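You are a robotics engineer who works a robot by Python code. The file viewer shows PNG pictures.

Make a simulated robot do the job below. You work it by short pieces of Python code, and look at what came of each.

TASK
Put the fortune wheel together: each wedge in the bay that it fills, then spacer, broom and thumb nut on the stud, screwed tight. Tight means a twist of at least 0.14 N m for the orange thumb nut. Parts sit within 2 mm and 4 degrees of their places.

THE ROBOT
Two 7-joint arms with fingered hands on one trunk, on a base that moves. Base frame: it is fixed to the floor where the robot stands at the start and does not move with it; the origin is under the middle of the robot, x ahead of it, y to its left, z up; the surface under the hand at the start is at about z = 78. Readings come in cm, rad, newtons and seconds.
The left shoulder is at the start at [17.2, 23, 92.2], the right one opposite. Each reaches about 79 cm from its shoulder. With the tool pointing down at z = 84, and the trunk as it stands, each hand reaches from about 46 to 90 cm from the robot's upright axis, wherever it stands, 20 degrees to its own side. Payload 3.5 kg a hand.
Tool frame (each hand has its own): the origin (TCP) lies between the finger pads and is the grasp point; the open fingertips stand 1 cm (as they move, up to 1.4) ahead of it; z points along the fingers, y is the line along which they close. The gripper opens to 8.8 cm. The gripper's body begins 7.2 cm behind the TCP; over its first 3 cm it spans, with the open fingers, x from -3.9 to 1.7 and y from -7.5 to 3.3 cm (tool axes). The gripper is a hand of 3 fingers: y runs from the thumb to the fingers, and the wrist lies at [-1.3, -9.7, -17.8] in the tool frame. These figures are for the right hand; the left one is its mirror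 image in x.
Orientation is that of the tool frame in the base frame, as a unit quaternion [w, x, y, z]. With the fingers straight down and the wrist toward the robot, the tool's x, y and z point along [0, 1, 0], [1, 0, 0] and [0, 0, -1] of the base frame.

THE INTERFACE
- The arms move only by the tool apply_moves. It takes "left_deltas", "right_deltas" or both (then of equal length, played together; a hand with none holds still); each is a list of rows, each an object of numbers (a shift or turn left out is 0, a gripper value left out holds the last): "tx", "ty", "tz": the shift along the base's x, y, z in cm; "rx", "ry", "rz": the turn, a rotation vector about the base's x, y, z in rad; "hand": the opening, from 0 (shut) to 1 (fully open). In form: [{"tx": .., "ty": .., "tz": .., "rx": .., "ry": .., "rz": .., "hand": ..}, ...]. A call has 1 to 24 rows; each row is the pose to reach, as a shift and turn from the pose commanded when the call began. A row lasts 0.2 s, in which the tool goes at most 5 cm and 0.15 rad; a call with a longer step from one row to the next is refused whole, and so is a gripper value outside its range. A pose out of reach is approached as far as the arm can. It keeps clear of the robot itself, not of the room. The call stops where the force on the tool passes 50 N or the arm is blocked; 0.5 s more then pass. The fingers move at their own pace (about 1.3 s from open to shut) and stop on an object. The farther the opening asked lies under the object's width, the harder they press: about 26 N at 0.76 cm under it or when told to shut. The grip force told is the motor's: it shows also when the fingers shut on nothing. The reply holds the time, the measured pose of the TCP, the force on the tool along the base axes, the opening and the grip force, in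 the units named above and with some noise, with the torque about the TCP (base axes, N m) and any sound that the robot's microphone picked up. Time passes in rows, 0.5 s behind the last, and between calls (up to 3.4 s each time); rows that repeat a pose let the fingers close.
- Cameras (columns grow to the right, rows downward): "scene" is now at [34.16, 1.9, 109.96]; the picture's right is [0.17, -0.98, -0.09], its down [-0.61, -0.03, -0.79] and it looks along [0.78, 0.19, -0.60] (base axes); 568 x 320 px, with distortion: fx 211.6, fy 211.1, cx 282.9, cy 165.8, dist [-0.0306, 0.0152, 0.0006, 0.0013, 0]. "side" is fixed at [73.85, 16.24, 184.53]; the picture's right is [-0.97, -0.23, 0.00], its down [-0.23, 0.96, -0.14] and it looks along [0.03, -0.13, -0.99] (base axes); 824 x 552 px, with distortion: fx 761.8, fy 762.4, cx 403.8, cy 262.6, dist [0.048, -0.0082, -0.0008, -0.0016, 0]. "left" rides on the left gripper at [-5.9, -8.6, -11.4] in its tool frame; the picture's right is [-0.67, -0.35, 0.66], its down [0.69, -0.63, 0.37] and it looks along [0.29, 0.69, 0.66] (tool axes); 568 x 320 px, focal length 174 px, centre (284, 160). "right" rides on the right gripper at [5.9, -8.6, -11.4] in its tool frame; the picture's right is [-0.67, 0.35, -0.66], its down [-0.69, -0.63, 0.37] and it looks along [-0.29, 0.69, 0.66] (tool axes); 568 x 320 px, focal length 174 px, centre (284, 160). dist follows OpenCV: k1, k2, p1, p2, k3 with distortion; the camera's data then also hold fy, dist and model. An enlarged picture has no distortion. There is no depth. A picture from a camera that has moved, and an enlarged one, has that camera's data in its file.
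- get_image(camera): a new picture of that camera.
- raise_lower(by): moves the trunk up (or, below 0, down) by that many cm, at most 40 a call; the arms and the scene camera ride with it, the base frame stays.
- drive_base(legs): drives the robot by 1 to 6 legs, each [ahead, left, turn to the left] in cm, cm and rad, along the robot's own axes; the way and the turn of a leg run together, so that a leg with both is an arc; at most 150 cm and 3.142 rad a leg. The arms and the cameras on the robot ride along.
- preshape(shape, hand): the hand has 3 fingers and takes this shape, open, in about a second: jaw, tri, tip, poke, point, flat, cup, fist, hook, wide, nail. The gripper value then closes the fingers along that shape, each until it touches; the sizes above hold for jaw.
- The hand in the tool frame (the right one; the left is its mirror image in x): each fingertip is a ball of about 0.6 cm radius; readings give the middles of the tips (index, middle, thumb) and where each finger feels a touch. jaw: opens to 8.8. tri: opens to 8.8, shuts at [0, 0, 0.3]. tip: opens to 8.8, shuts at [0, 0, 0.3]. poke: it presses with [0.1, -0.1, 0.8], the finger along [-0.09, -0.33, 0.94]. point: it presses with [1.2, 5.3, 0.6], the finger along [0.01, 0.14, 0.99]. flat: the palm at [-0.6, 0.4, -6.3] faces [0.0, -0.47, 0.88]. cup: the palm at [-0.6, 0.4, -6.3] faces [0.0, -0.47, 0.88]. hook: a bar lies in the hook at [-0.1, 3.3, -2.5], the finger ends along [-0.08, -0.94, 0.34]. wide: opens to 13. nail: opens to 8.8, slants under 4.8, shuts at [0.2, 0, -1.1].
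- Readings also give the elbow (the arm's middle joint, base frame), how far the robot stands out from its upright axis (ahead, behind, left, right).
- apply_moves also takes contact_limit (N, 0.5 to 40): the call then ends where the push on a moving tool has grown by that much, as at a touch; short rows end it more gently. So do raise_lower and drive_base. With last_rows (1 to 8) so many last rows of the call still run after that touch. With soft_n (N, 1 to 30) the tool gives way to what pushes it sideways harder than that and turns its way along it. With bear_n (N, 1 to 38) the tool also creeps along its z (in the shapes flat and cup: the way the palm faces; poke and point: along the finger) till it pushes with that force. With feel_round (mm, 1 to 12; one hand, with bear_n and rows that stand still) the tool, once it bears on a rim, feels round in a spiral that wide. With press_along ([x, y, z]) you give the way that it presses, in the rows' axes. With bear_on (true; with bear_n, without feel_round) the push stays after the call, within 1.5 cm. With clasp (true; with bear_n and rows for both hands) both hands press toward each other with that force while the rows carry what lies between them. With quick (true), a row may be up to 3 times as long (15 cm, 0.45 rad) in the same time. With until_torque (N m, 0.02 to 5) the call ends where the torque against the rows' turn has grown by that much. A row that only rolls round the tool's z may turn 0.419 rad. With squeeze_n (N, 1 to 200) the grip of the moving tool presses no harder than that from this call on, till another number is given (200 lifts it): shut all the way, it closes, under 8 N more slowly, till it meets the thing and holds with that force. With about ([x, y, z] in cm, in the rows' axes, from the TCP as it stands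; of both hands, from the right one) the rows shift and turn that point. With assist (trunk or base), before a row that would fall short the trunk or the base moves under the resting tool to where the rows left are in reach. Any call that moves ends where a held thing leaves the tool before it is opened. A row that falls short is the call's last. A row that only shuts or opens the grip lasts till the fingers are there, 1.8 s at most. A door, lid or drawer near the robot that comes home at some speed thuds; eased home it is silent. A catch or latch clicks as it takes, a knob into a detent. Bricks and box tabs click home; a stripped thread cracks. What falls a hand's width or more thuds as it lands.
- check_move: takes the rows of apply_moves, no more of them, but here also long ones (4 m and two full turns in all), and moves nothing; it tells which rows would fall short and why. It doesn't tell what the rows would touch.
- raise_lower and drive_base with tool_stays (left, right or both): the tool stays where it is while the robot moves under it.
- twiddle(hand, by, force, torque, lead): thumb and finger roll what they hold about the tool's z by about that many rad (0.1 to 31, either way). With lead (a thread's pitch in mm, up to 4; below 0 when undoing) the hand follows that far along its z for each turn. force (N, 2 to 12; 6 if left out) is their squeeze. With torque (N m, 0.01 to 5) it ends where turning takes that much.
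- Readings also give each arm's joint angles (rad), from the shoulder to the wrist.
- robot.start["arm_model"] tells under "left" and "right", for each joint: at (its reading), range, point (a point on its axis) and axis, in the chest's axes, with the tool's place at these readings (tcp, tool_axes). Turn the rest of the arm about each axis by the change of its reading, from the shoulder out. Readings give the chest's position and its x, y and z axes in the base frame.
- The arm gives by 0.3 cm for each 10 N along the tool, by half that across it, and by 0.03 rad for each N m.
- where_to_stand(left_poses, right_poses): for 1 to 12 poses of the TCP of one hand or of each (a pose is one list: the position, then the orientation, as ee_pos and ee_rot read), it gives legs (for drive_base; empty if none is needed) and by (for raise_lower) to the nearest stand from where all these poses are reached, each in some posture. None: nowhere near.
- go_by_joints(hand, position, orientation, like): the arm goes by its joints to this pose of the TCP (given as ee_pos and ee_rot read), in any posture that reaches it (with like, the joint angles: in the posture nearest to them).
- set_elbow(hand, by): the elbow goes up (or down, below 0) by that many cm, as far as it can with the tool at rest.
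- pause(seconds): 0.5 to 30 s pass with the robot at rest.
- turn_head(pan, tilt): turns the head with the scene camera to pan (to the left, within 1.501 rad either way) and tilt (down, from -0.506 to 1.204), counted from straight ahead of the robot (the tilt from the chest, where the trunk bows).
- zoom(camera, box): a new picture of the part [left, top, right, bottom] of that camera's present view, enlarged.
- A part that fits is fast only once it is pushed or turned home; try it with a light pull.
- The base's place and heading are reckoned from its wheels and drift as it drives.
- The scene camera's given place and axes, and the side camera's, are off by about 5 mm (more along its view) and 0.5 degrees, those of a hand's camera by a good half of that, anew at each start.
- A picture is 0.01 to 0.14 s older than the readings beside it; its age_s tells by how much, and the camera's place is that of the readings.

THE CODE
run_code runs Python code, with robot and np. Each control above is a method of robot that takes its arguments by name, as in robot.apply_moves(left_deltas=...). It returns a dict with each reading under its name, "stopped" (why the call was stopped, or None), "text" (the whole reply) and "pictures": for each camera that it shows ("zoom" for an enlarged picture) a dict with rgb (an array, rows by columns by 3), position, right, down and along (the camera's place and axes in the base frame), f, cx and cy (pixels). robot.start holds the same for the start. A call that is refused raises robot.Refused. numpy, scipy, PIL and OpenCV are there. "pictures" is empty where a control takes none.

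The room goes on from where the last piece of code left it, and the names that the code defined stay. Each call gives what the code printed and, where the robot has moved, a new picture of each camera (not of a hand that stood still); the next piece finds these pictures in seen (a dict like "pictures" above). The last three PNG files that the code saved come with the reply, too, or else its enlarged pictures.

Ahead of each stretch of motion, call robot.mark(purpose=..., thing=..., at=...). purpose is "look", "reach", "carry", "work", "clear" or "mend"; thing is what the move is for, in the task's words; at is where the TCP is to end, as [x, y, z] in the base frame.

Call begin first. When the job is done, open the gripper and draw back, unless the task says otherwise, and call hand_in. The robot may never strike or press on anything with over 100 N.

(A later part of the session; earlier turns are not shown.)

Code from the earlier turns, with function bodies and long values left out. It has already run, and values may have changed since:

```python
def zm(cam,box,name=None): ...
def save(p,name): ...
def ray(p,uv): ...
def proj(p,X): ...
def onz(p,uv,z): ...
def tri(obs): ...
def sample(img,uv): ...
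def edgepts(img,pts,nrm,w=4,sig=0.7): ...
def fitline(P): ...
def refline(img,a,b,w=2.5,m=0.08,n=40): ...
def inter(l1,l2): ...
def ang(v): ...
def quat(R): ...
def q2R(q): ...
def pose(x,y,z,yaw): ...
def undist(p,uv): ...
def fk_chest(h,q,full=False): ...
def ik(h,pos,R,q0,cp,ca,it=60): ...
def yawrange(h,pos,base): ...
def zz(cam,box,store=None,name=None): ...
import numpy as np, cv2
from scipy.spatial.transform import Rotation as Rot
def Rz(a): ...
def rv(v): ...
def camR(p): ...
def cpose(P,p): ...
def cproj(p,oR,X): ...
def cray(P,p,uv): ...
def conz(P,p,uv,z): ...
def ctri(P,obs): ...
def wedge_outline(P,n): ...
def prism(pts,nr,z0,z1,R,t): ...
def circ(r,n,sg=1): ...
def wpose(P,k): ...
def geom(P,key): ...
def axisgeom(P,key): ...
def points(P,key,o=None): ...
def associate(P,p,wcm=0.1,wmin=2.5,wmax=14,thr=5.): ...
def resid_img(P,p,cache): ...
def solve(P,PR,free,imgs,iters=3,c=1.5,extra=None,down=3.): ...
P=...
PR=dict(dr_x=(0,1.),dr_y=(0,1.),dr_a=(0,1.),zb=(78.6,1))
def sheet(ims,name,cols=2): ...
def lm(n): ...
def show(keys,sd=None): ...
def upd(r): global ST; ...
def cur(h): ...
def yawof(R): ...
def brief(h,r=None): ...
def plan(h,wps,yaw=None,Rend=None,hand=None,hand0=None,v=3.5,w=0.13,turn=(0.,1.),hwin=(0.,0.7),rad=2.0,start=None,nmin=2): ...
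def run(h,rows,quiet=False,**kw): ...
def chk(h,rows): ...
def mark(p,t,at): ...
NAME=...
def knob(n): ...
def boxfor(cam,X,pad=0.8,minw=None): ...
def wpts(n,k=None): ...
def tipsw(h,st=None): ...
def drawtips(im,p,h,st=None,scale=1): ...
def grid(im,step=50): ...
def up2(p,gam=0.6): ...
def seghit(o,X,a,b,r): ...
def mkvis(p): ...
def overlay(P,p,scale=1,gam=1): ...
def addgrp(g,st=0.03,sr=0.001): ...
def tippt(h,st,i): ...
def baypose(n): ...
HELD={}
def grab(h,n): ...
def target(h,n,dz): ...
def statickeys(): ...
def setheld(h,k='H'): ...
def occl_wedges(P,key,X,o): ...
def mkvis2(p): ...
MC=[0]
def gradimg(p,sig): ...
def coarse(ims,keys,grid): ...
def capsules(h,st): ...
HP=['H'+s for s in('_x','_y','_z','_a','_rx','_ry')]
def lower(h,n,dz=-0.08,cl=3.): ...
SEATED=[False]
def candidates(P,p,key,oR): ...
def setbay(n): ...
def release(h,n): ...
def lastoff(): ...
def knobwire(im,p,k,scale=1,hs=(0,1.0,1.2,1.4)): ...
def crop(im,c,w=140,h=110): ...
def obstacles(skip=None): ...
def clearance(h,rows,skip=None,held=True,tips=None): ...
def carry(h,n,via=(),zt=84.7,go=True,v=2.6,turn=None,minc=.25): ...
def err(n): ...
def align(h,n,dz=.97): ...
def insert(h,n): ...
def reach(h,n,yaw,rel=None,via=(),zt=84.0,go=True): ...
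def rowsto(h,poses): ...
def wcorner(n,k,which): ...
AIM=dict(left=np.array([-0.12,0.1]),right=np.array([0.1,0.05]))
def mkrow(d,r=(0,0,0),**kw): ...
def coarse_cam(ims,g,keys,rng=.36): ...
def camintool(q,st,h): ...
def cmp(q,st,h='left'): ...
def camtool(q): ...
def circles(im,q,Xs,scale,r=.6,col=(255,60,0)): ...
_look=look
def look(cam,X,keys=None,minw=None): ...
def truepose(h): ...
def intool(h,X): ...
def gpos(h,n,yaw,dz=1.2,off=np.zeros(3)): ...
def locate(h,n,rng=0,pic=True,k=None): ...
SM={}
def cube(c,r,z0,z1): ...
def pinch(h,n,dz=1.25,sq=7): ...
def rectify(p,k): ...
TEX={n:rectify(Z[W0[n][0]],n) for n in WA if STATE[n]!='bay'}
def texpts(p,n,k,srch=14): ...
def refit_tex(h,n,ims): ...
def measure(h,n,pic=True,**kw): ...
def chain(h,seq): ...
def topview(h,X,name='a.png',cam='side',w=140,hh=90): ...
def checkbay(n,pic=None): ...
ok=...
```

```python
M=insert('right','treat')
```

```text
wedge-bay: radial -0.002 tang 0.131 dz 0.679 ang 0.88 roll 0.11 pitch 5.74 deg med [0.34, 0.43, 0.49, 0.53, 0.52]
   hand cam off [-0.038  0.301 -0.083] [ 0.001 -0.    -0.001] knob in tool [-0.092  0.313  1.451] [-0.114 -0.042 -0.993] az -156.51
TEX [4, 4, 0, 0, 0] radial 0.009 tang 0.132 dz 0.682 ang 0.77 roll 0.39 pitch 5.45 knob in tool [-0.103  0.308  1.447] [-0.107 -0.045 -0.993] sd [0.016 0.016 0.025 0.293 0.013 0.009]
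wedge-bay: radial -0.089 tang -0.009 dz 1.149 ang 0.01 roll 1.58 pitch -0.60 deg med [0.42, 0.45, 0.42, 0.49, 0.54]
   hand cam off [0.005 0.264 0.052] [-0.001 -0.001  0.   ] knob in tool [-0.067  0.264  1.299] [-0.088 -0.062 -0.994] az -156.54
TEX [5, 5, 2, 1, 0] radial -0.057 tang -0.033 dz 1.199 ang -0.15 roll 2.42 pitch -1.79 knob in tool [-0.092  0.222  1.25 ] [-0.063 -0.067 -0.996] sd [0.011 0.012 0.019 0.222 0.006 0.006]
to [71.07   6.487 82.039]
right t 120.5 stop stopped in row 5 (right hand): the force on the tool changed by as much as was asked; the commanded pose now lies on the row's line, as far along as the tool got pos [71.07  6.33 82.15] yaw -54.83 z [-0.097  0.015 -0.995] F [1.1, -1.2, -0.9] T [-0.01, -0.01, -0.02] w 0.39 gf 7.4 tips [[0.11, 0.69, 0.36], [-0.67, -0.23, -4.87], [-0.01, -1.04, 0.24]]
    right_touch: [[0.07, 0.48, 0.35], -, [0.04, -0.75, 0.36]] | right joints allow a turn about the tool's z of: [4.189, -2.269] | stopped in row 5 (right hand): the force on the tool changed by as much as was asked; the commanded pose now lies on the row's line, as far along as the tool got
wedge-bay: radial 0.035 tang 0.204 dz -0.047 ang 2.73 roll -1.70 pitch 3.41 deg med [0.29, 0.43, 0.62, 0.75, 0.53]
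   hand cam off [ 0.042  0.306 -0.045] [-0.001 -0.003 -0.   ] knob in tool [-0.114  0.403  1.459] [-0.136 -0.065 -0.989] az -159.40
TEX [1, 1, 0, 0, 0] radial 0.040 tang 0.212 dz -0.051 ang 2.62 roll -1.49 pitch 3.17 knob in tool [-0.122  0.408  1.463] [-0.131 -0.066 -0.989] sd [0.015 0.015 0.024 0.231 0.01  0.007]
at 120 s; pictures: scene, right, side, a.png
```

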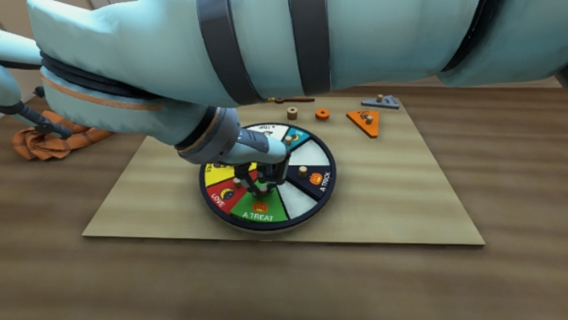

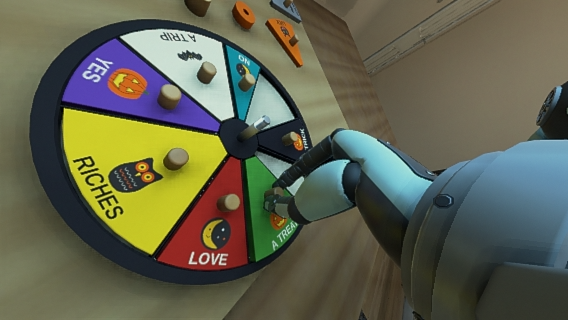

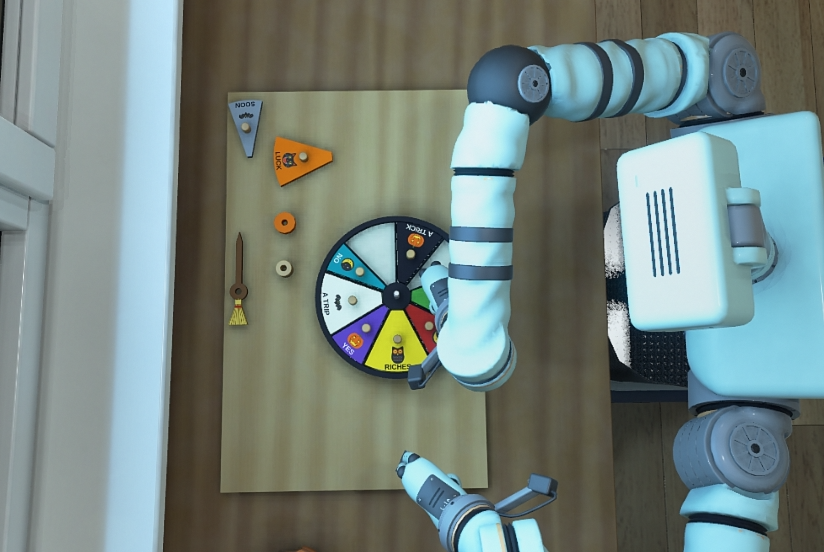

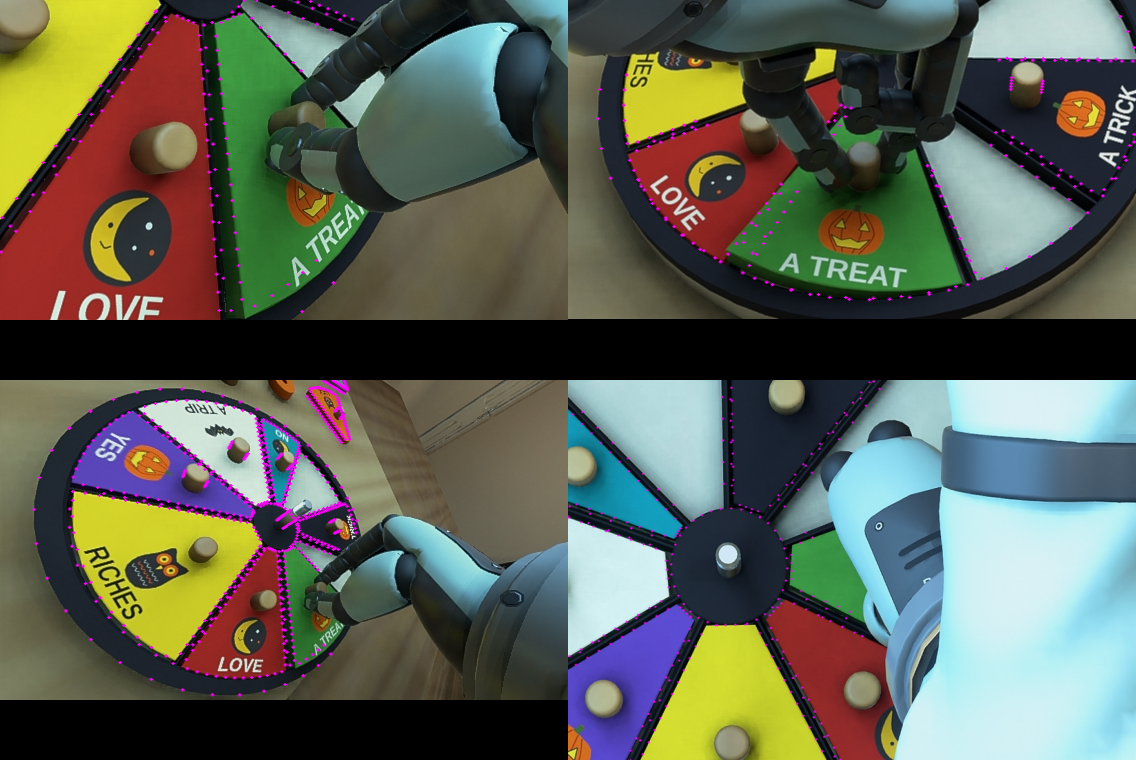

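```python
HC={}
def Rfrom(z,az):
    z=np.array(z,float);z/=np.linalg.norm(z);x=np.array([np.cos(np.radians(az)),np.sin(np.radians(az)),0]);x[2]=-(x[:2]@z[:2])/z[2];x/=np.linalg.norm(x);return np.array([x,np.cross(z,x),z]).T
HC['right']=dict(t=np.array([-.053,.165,1.194]),R=Rfrom([-.03,.002,-1],-155.92))
def setH(Rw,t,k='H'):
    a=np.degrees(np.arctan2(Rw[1,0],Rw[0,0]));v=Rot.from_matrix(Rw@Rz(a).T).as_rotvec()
    for s,x in zip(('_x','_y','_z','_a','_rx','_ry'),(*t,a,v[0],v[1])): P[k+s]=x
def fitcams(h,ims,K):
    MC[0]+=1;gh,gs='mh%d'%MC[0],'ms%d'%MC[0];fr=addgrp(gh,.2,.003)+addgrp(gs,.05,.001)
    for p in ims:
        if p['cam']==h: p['grp']=gh
        elif p['cam']=='scene': p['grp']=gs
        elif p['cam']!='side':
            g='mo%d'%MC[0];p['grp']=g
            if g+'_t0' not in fr: fr+=addgrp(g,.2,.003)
        mkvis2(p);p['keys']=K
    coarse_cam([p for p in ims if p['cam']==h],gh,K,rng=.42)
    oth=[p for p in ims if p['cam'] not in(h,'scene','side')]
    if oth: coarse_cam(oth,oth[0]['grp'],K)
    for w in(.15,.08):
        for p in ims: associate(P,p,w)
        solve(P,PR,fr,ims,c=1.5)
    return fr
def measure(h,n,pic=True,near=True,**kw):
    setheld(h);K=statickeys();X=wpts(n,'H');hub=points(P,('hub',)) if near else X;rim=points(P,('rim_out',))
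    ims=[look(h,X),look(h,np.vstack([X,rim])),look('scene',np.vstack([X,hub])),look('scene',np.vstack([X,rim])),look('side',np.vstack([X,hub]))]
    fr=fitcams(h,ims,K);pt,Rt=truepose(h)
    if h in HC: setH(Rt@HC[h]['R'],pt+Rt@HC[h]['t'])
    for k,s in zip(HP,(.1,.1,.05,3,.04,.04)): PR[k]=(P[k],s)
    for p in ims: p['keys']=K+[('w',n,'H'),('knob',n,'H')]
    for s in(22,14):
        for p in ims: p['pts']=texpts(p,n,'H',s)
        solve(P,PR,HP,ims,c=4)
    for k,s in zip(HP,(.2,.2,.15,3,.06,.06)): PR[k]=(P[k],s)
    for w in(.1,.07,.06):
        for p in ims: p['pts']=texpts(p,n,'H');associate(P,p,w,wmin=2)
        sd,r=solve(P,PR,fr+HP,ims,c=1.5)
    e,da,tl=err(n);Rw,tw=wpose(P,'H');p,R=cur(h);HELD[h].update(R=R.T@Rw,t=R.T@(tw-p));pt,Rt=truepose(h)
    new=dict(R=Rt.T@Rw,t=Rt.T@(tw-pt));ch=''
    if h in HC: ch='moved in hand %s %s deg'%(new['t']-HC[h]['t'],np.degrees(Rot.from_matrix(new['R']@HC[h]['R'].T).as_rotvec()).round(1))
    HC[h]=new
    print('wedge-bay radial %.3f tang %.3f dz %.3f ang %.2f roll %.2f pitch %.2f'%(*e,da,tl[0],tl[1]),'tex',[len(p['pts']) for p in ims],'knob in tool',new['t'],ch)
    if pic: sheet([overlay(P,ims[0],1,.7),overlay(P,ims[2],1,.7),overlay(P,ims[1],1,.7),cv2.resize(overlay(P,ims[4]),(568,380),interpolation=cv2.INTER_AREA)],'a.png')
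    return ims
_grab=grab
def grab(h,n):
    _grab(h,n);pt,Rt=truepose(h);Rw,t=wpose(P,n);HC[h]=dict(R=Rt.T@Rw,t=np.r_[AIM[h],(Rt.T@(t-pt))[2]])
HELD['right'].update(HC['right'])
M=measure('right','treat')
```

```text
wedge-bay radial 0.015 tang -0.019 dz 0.250 ang -2.03 roll -5.56 pitch -2.77 tex [5, 5, 7, 7, 0] knob in tool [-0.026  0.186  1.171] moved in hand [ 0.027  0.021 -0.023] [2.1 1.8 1.3] deg
at 120 s; pictures: a.png
```

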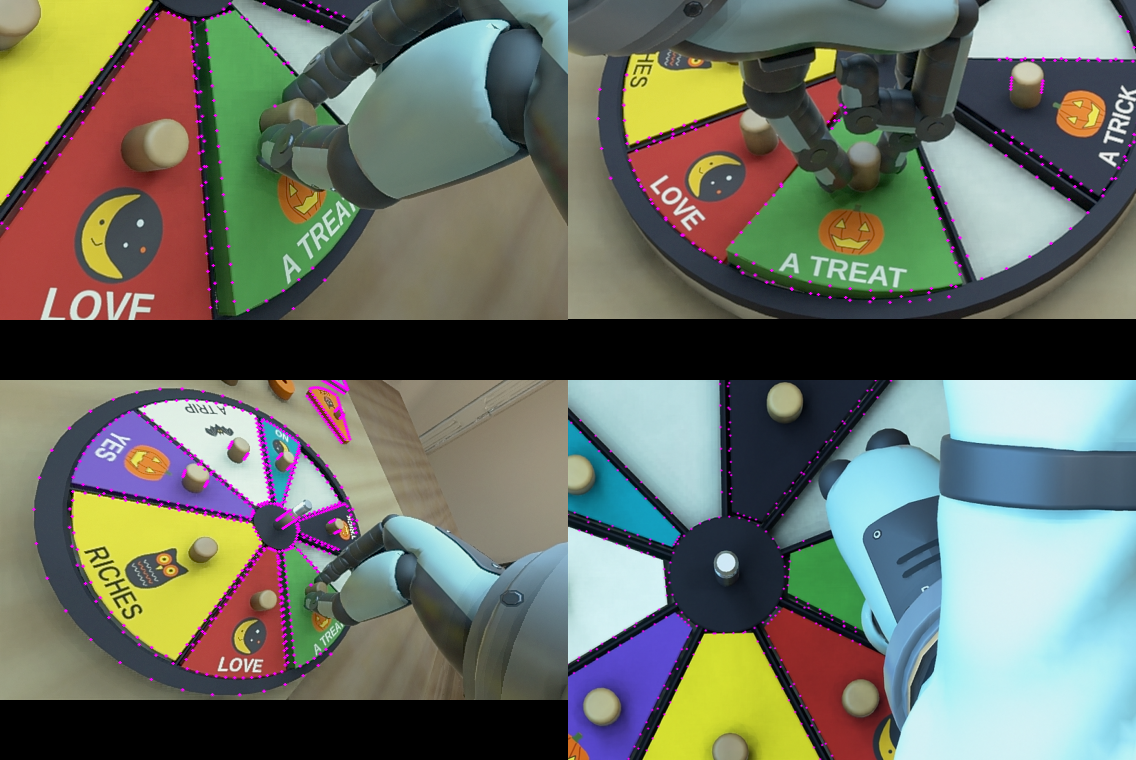

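```python
p,R=cur('right');pt,Rt=target('right','treat',0);rr=Rot.from_matrix(Rt@R.T).as_rotvec();d=pt-p;print(d,rr)
mark('mend',NAME['treat'],pt)
rz=np.array([0,0,rr[2]])
r=run('right',[mkrow([d[0]*.3,d[1]*.3,.08],rz+(rr-rz)*.2),mkrow([d[0]*.7,d[1]*.7,.05],rz+(rr-rz)*.65),mkrow([d[0],d[1],d[2]*.3],rr),mkrow(d+[0,0,-.06],rr)],contact_limit=3.5)
SEATED[0]=True;M=measure('right','treat');SEATED[0]=False
```

```text
[-0.06   0.085 -0.241] [-0.084 -0.069  0.035]
right t 121.6 stop None pos [70.91  6.43 81.91] yaw -52.71 z [-0.023 -0.063 -0.998] F [-0.5, -0.3, 3.1] T [0.03, -0.02, -0.01] w 0.39 gf 7.2 tips [[0.11, 0.69, 0.36], [-0.67, -0.23, -4.87], [-0.01, -1.04, 0.24]]
    right_touch: [[0.1, 0.51, 0.44], -, [-0.02, -0.77, 0.33]] | right joints allow a turn about the tool's z of: [4.189, -2.269]
wedge-bay radial 0.000 tang -0.057 dz -0.002 ang -0.05 roll 0.08 pitch -0.01 tex [5, 4, 7, 7, 0] knob in tool [-0.047  0.195  1.131] moved in hand [-0.021  0.009 -0.04 ] [-0.2 -0.4  0.2] deg
at 122 s; pictures: scene, right, side, a.png
```

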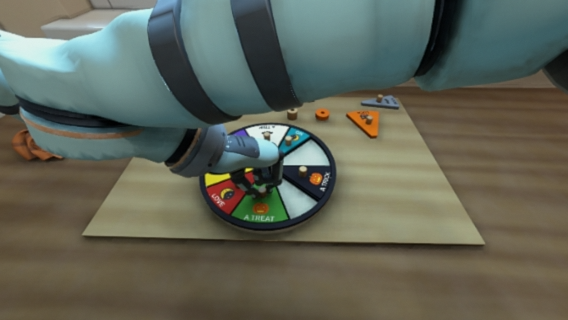

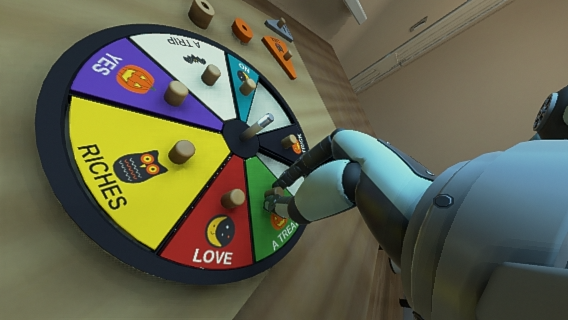

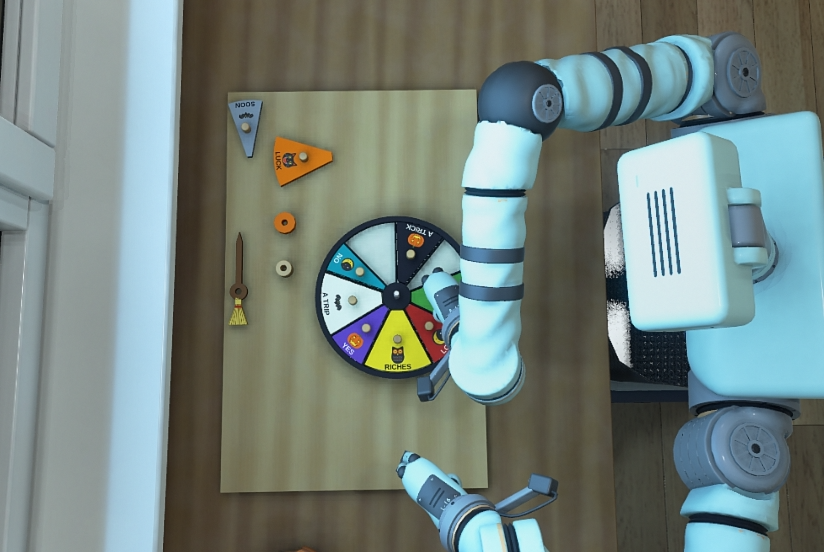

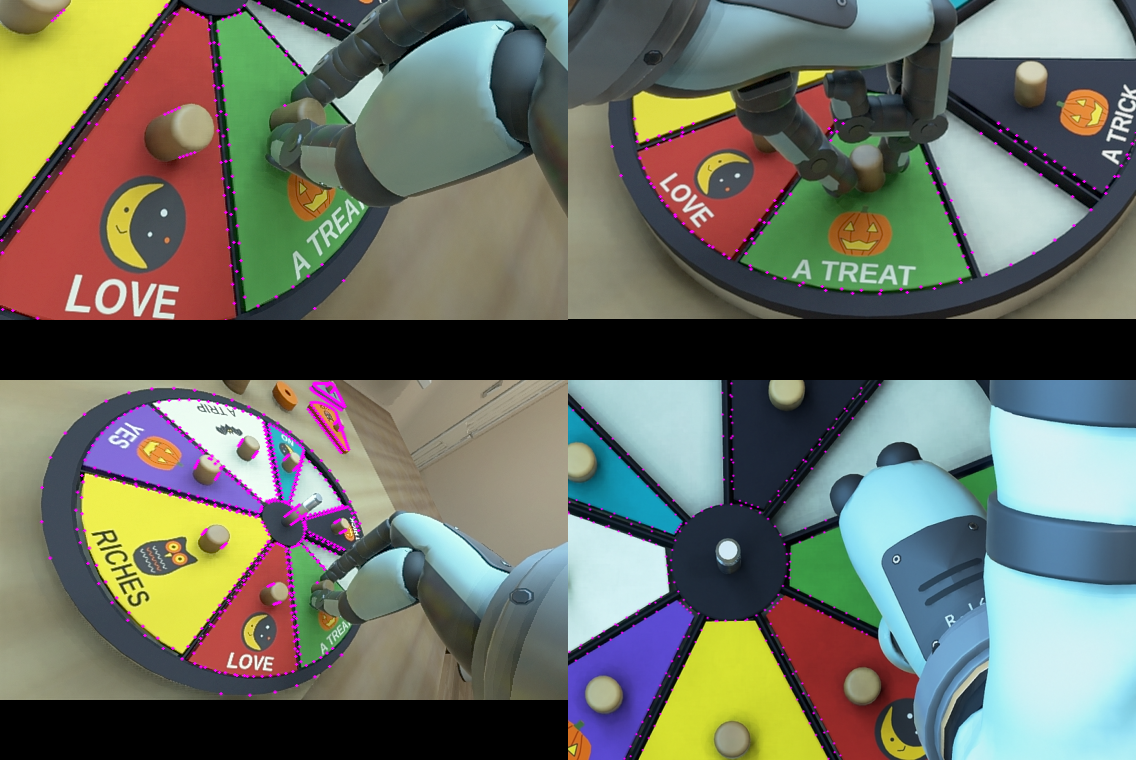

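```python
HC.pop('right',None)
rows,ok=reach('right','soon',16,rel='treat',via=[(74,0)])
if ok:
    I=checkbay('treat',pic='b.png');M=locate('right','soon')
```

```text
15 rows {'hand-treat': 0.43, 'hand-wheel': 0.5, 'hand-soon': 0.65, 'hand-trick': 1.42, 'hand-luck': 2.03}
right t 126.1 stop None pos [103.28 -10.42  82.13] yaw 15.69 z [-0.001 -0.004 -1.   ] F [-0.1, 0.3, 0.3] T [0.02, -0.01, -0.03] w 2.21 gf 0.1 tips [[-0.04, 1.72, 0.18], [-0.74, -0.28, -4.05], [-0.02, -1.83, 0.28]]
    right joints allow a turn about the tool's z of: [1.222, -0.175]
   hover target [103.191 -10.506  82.248]
treat in bay: radial 0.014 tang -0.059 dz 0.016 ang -0.00 roll -0.01 pitch 0.05 sd [0.003 0.004 0.013 0.082 0.005 0.004] [9, 9, 8]
soon_x=103.466(0.009) soon_y=-10.479(0.010) soon_a=-70.564(0.203)
   hand cam off [ 0.074  0.033 -0.074] [ 0.     0.    -0.001] med [0.22, 0.15, 0.35, 0.24, 0.49] true-reading [ 0.056  0.011 -0.024] knob in tool [-0.092  0.121  2.658]
at 126 s; pictures: scene, right, side, b.png, a.png
```

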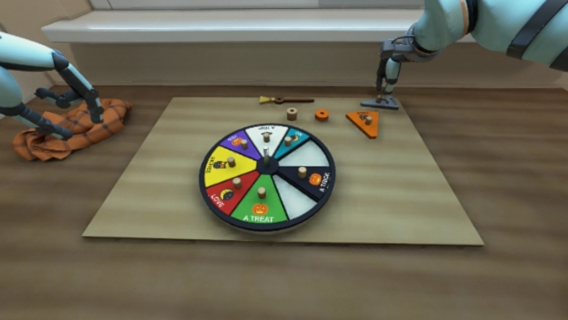

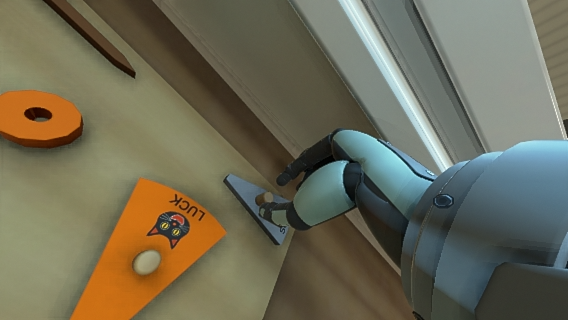

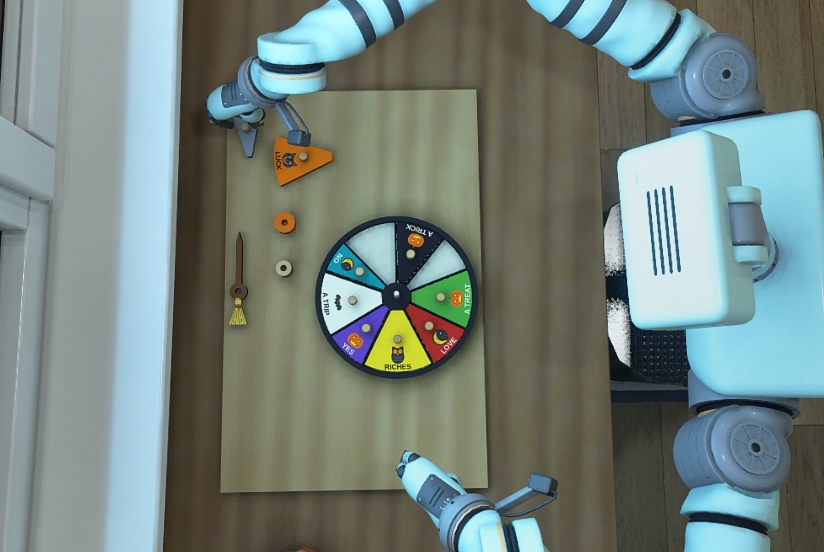

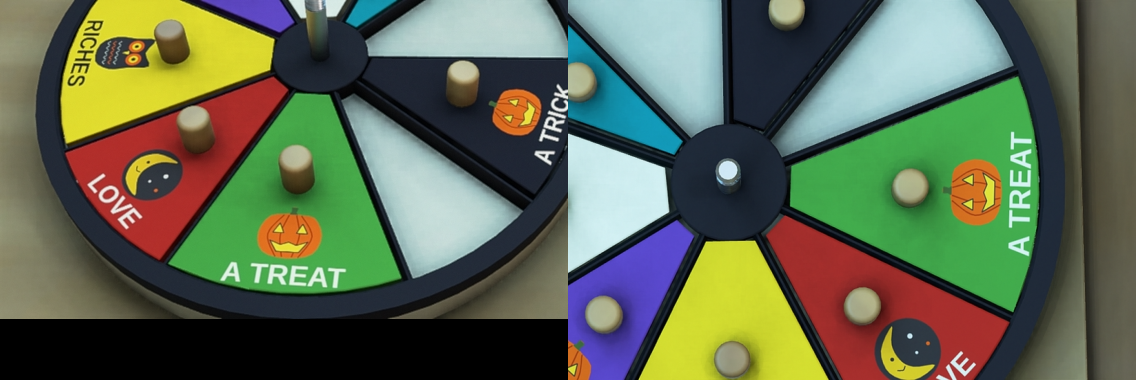

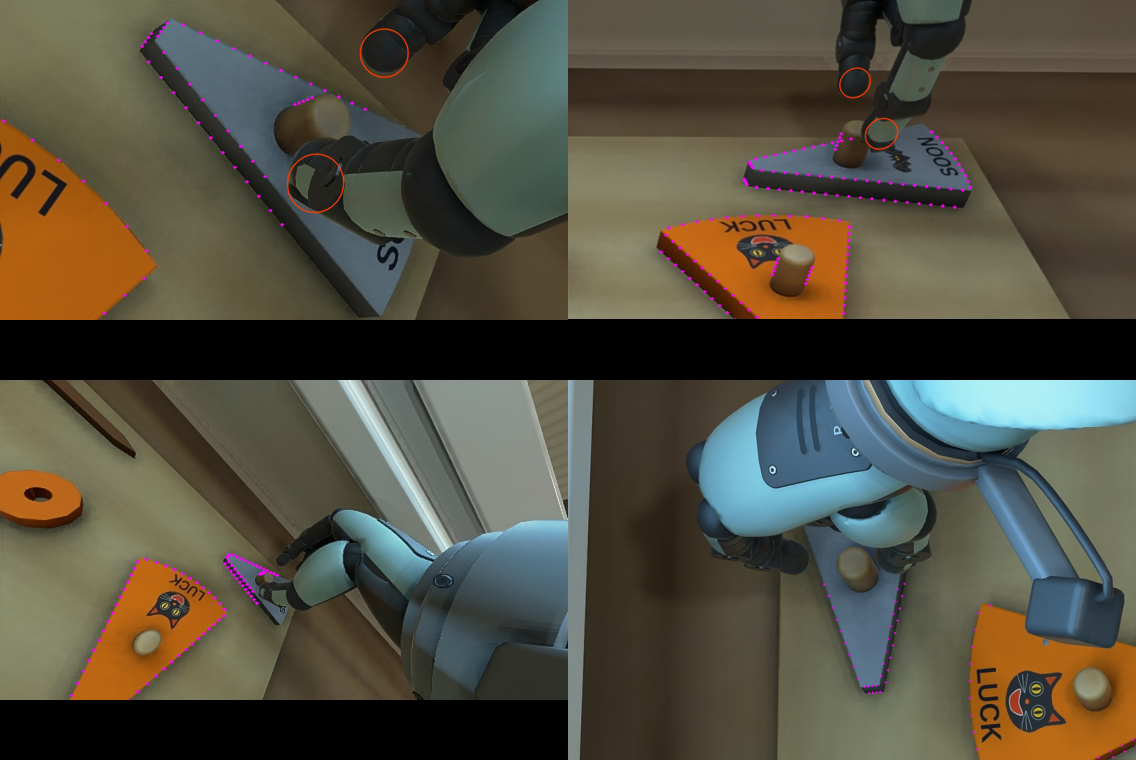

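```python
q=_look('right',cube((94.7,1.3),1.6,78.6,80.7));q['grp']=M[0]['grp'];mkvis2(q);SM['nut','right']=q
if pinch('right','soon'):
    rows,ok=carry('right','soon',via=[(74,-1)],v=3.0)
    if ok: M=measure('right','soon')
```

```text
soon_x=103.465(0.011) soon_y=-10.478(0.010) soon_a=-70.581(0.239)
   hand cam off [-0.074 -0.015 -0.099] [-0.     0.001 -0.   ] med [0.36, 0.15, 0.32, 0.22, 0.49] true-reading [-0.003 -0.072 -0.202] knob in tool [-0.039  0.257  1.17 ]
at grasp: knob in tool [-0.039  0.257  1.17 ] None [-0.3, 0.3, 0.5]
right t 128.3 stop None pos [103.22 -10.43  80.82] yaw 16.17 z [ 0.001  0.002 -1.   ] F [0.0, 0.7, 0.6] T [0.0, -0.01, 0.0] w 0.67 gf 6.6 tips [[0.11, 0.89, 0.37], [-0.71, -0.31, -4.2], [0.0, -1.0, 0.3]]
    left_mean force: [-0.12, -0.19, 0.08] | right_mean force: [-0.05, -0.14, 0.25] | right_touch: [[0.16, 0.62, 0.41], -, [0.05, -0.57, 0.37]] | right joints allow a turn about the tool's z of: [1.396, -0.175]
wedge-bay radial -9.016 tang 31.982 dz -1.187 ang 59.77 roll 0.14 pitch -0.44 tex [1, 1, 7, 1, 0] knob in tool [-0.004  0.233  1.115] moved in hand [ 0.046 -0.037 -0.055] [ 0.3 -0.4 -0.4] deg
knob in tool [-0.004  0.233  1.115] good
16 rows; end yaw -43.6 {'held-wheel': 0.26, 'held-trick': 0.38, 'hand-wheel': 1.36, 'hand-trick': 1.4, 'hand-treat': 1.6}
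right t 132.0 stop None pos [73.    3.3  82.97] yaw -43.59 z [ 0.009 -0.001 -1.   ] F [0.8, 0.6, -0.5] T [0.01, 0.02, -0.05] w 0.56 gf 6.9 tips [[0.11, 0.89, 0.37], [-0.71, -0.22, -4.89], [0.08, -0.98, 0.28]]
    right_touch: [[0.19, 0.51, 0.42], -, [0.23, -0.56, 0.28]] | right joints allow a turn about the tool's z of: [4.363, -2.094]
wedge-bay radial -0.311 tang -0.166 dz 1.086 ang -2.51 roll -2.24 pitch 2.26 tex [2, 2, 9, 9, 0] knob in tool [0.158 0.203 1.118] moved in hand [ 0.162 -0.029  0.003] [2.5 2.1 2.7] deg
at 132 s; pictures: scene, right, side, a.png
```

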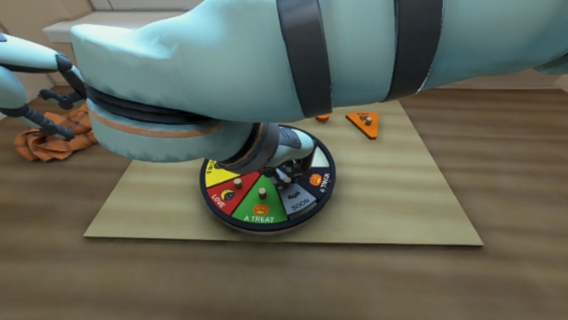

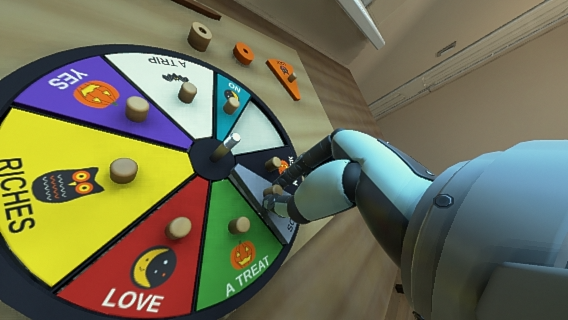

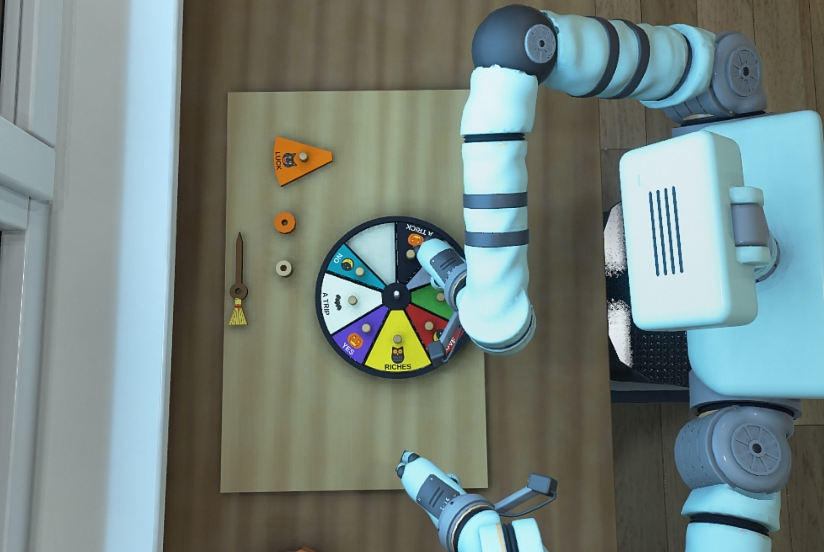

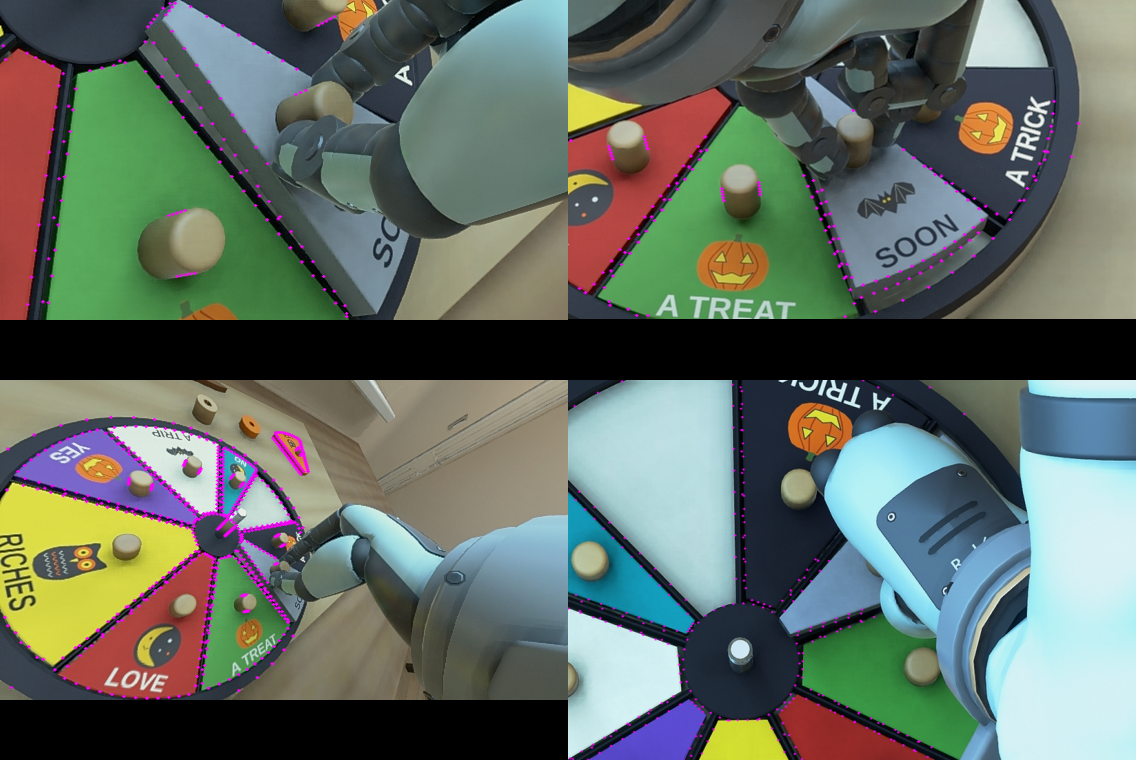

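```python
def insert(h,n):
    for it in range(3):
        e,da,tl=err(n)
        if max(abs(e[0]),abs(e[1]))<(.12 if it==0 else .14) and abs(da)<1.5 and np.abs(tl).max()<2.5: break
        if it==2: print('not aligned');return None
        old=dict(HC[h]);align(h,n,1.0);M=measure(h,n)
        if np.linalg.norm(HC[h]['t']-old['t'])>.15 or np.degrees(Rot.from_matrix(HC[h]['R']@old['R'].T).magnitude())>3.5: print('suspect fit');return None
    lower(h,n);SEATED[0]=True
    try: M=measure(h,n)
    finally: SEATED[0]=False
    return M
M=insert('right','soon')
```

```text
wedge-bay radial -0.042 tang 0.006 dz 1.081 ang 0.05 roll 0.15 pitch -0.15 tex [2, 2, 9, 9, 0] knob in tool [0.164 0.205 1.119] moved in hand [0.006 0.001 0.001] [-0.1 -0.1  0.1] deg
to [72.829  2.917 81.758]
right t 134.5 stop stopped in row 5 (right hand): the force on the tool changed by as much as was asked; the commanded pose now lies on the row's line, as far along as the tool got pos [72.91  2.97 81.93] yaw -40.92 z [ 0.015 -0.057 -0.998] F [0.4, -0.2, 1.1] T [0.0, 0.0, 0.0] w 0.56 gf 6.5 tips [[0.11, 0.89, 0.37], [-0.71, -0.22, -4.89], [0.08, -0.98, 0.28]]
    right_touch: [[0.24, 0.56, 0.36], -, [0.25, -0.57, 0.29]] | right joints allow a turn about the tool's z of: [4.363, -2.094] | stopped in row 5 (right hand): the force on the tool changed by as much as was asked; the commanded pose now lies on the row's line, as far along as the tool got
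wedge-bay radial 0.028 tang 0.028 dz 0.001 ang 0.00 roll 0.33 pitch -0.09 tex [2, 2, 9, 9, 0] knob in tool [0.162 0.211 1.089] moved in hand [-0.002  0.006 -0.03 ] [-0.2  0.   0. ] deg
at 135 s; pictures: scene, right, side, a.png
```

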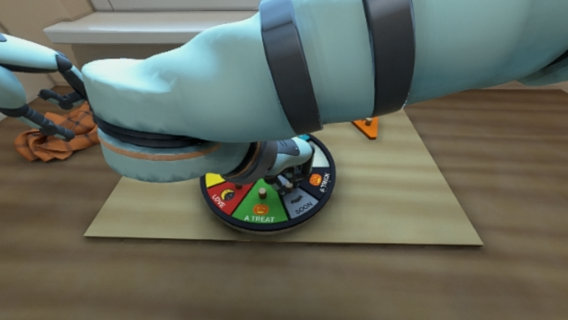

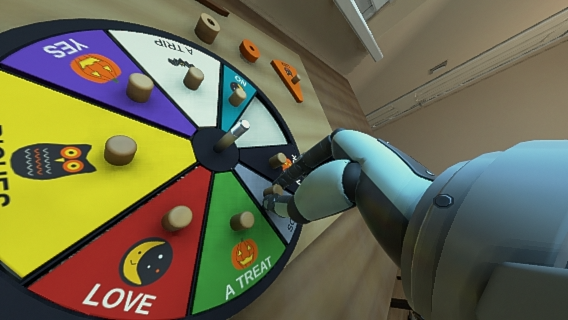

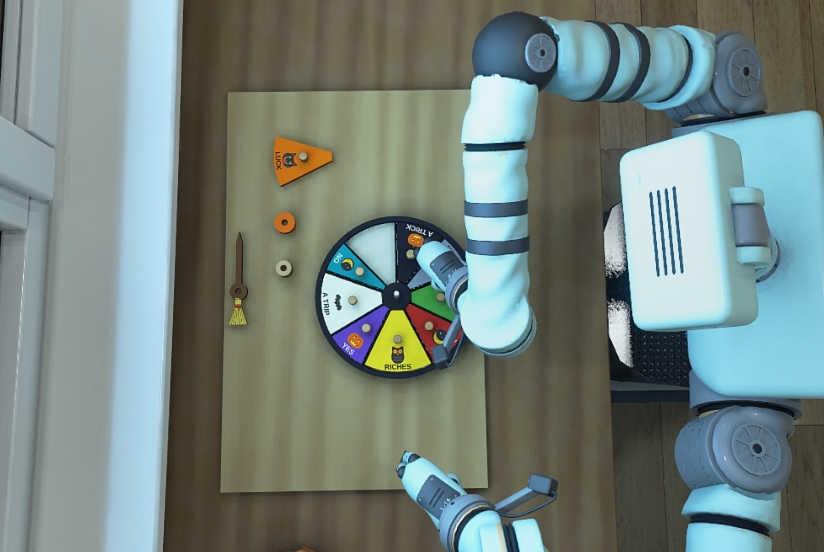

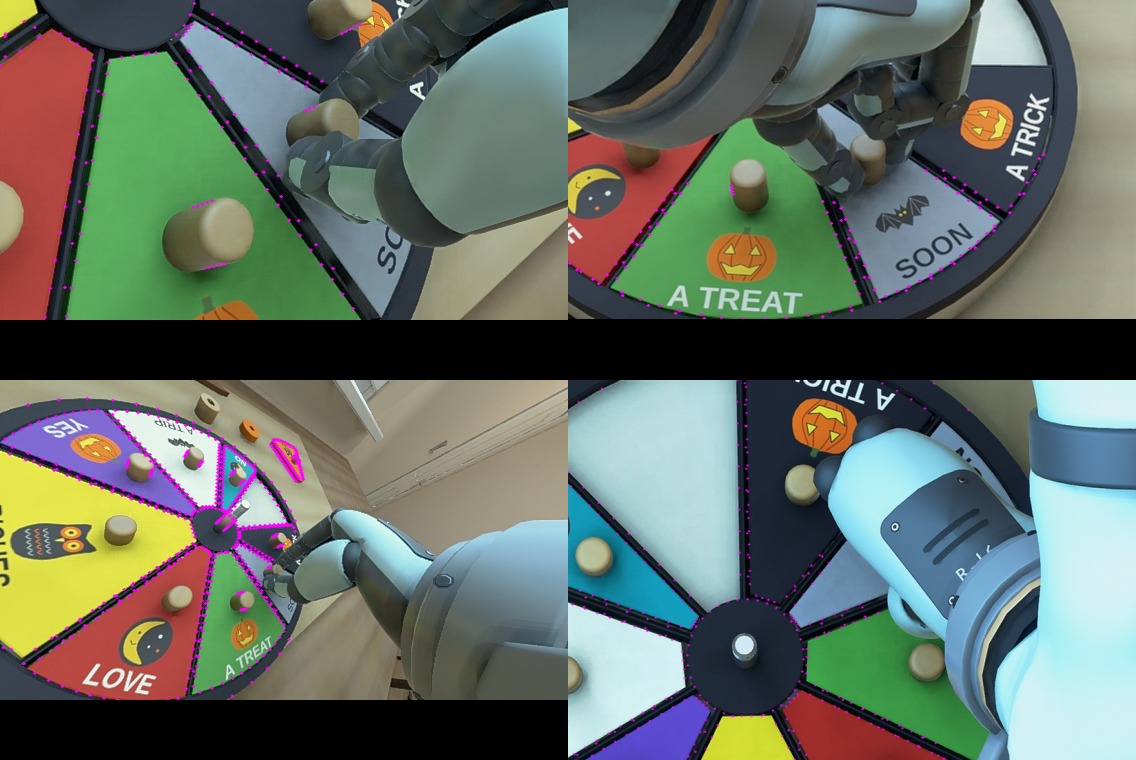

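```python
HC.pop('right',None);AIM['right']=np.array([-0.07,0.24])
rows,ok=reach('right','luck',22,rel='soon')
if ok:
    I=checkbay('soon',pic='b.png');M=locate('right','luck')
```

```text
11 rows {'hand-soon': 0.36, 'hand-wheel': 0.48, 'hand-trick': 0.64, 'hand-luck': 0.68, 'hand-treat': 0.89}
right t 138.2 stop None pos [94.22 -8.54 82.22] yaw 21.76 z [ 0.     0.007 -1.   ] F [0.7, 0.0, -0.4] T [0.01, 0.01, 0.01] w 2.25 gf 0.1 tips [[-0.05, 1.72, 0.3], [-0.65, -0.42, -4.0], [0.01, -1.75, 0.34]]
    right joints allow a turn about the tool's z of: [2.094, -0.349]
   hover target [94.238 -8.329 82.248]
soon in bay: radial 0.026 tang 0.027 dz 0.023 ang 0.07 roll 0.23 pitch 0.17 sd [0.004 0.004 0.015 0.091 0.006 0.006] [9, 9, 9]
luck_x=94.483(0.011) luck_y=-8.308(0.010) luck_a=19.242(0.122)
   hand cam off [-0.012 -0.01  -0.055] [-0.  0.  0.] med [0.16, 0.23, 0.29, 0.11, 0.49] true-reading [-0.011  0.08  -0.101] knob in tool [0.022 0.316 2.67 ]
at 138 s; pictures: scene, right, side, b.png, a.png
```

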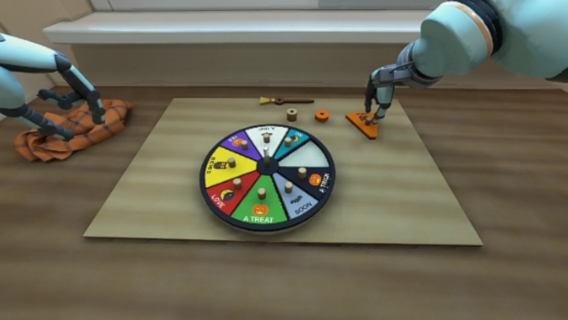

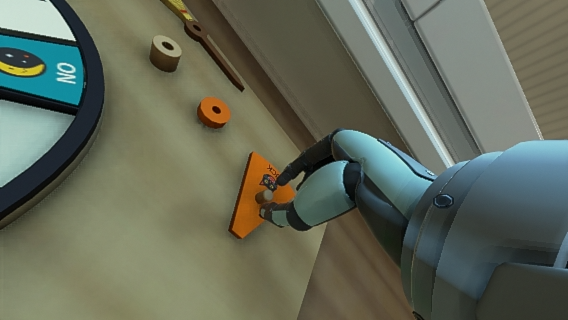

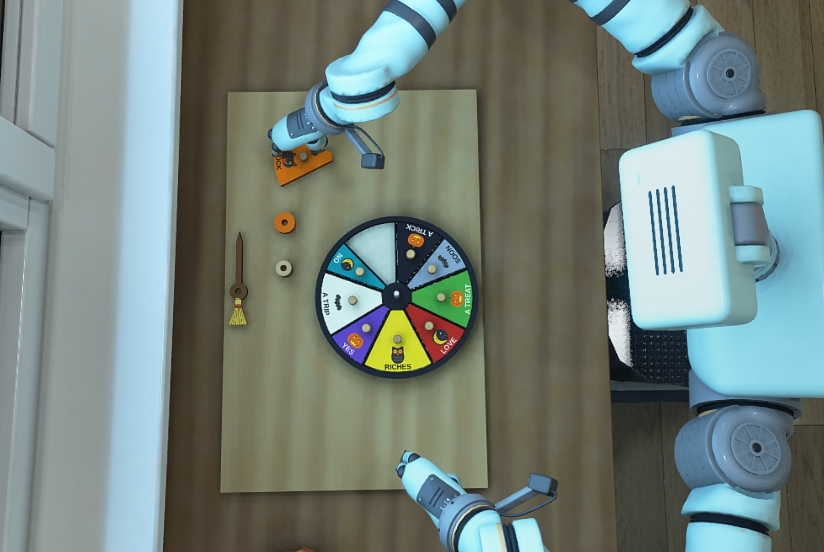

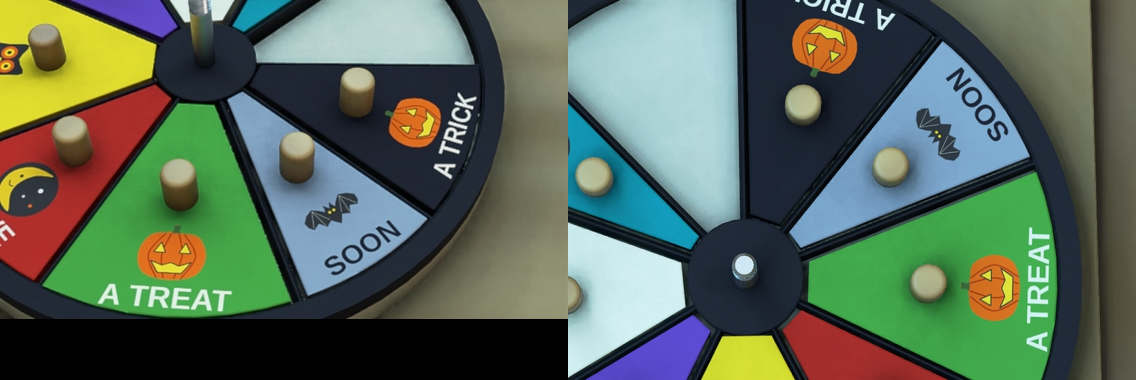

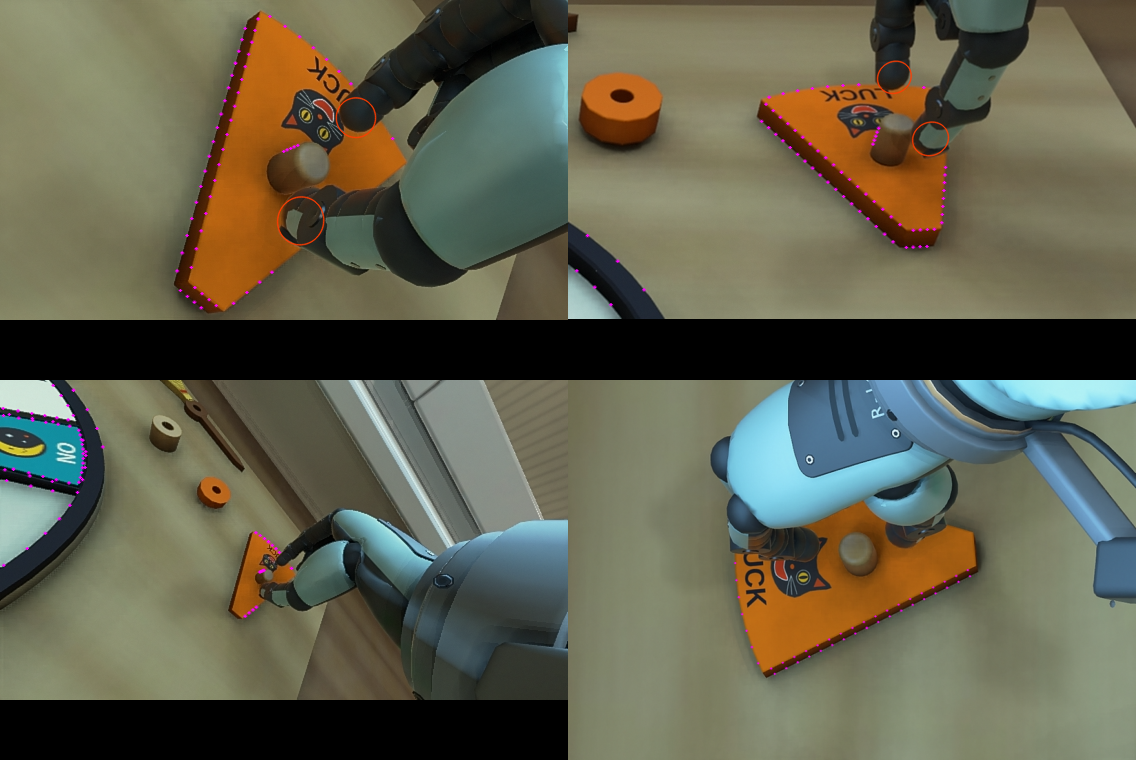

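```python
for nm,c,r_ in[('sp',(93.1,7.6),1.3),('nut',(94.7,1.3),1.6),('br',(99.3,9.5),4.5)]:
    q=_look('right',cube(c,r_,78.6,80.7));q['grp']=M[0]['grp'];mkvis2(q);SM[nm,'right2']=q
if pinch('right','luck'):
    rows,ok=carry('right','luck')
    if ok: M=measure('right','luck')
```

```text
luck_x=94.485(0.012) luck_y=-8.306(0.011) luck_a=19.252(0.125)
   hand cam off [ 0.028 -0.15  -0.032] [-0.001 -0.     0.   ] med [0.3, 0.24, 0.32, 0.2, 0.5] true-reading [-0.116 -0.014 -0.172] knob in tool [-0.118  0.199  1.269]
at grasp: knob in tool [-0.118  0.199  1.269] None [-0.2, 0.0, 0.2]
right t 140.9 stop None pos [94.38 -8.27 80.9 ] yaw 21.76 z [-0.003 -0.005 -1.   ] F [0.2, -0.5, -0.3] T [-0.03, -0.03, 0.01] w 0.87 gf 7.5 tips [[0.04, 1.12, 0.34], [-0.68, -0.35, -4.48], [-0.04, -0.95, 0.2]]
    left_mean force: [-0.08, -0.23, 0.08] | right_mean force: [-0.03, 0.17, 0.12] | right_touch: [[0.07, 0.71, 0.3], -, [0.08, -0.42, 0.14]] | right joints allow a turn about the tool's z of: [2.094, -0.349]
wedge-bay radial 17.357 tang 4.731 dz -1.162 ang 71.84 roll -0.78 pitch -0.12 tex [3, 1, 3, 2, 2] knob in tool [-0.052  0.46   1.222] moved in hand [ 0.018  0.22  -0.046] [ 0.8 -0.3  0.8] deg
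knob in tool [-0.052  0.46   1.222] good
14 rows; end yaw -50.1 {'held-wheel': 0.26, 'held-no': 0.9, 'hand-wheel': 1.51, 'held-trick': 1.64, 'held-stud': 1.64}
right t 144.2 stop None pos [80.3   3.24 82.89] yaw -50.02 z [ 0.013 -0.006 -1.   ] F [0.2, 0.0, -0.2] T [-0.01, -0.01, 0.02] w 0.72 gf 6.4 tips [[0.04, 1.12, 0.34], [-0.72, -0.12, -4.88], [0.08, -0.91, 0.35]]
    right_touch: [[0.13, 0.7, 0.21], -, [0.11, -0.54, 0.28]] | right joints allow a turn about the tool's z of: [4.014, -1.92]
wedge-bay radial -0.239 tang 0.292 dz 0.923 ang -1.68 roll 1.61 pitch -0.56 tex [3, 2, 7, 5, 0] knob in tool [0.032 0.431 1.231] moved in hand [ 0.084 -0.029  0.008] [-0.6  1.3  1.8] deg
at 144 s; pictures: scene, right, side, a.png
```

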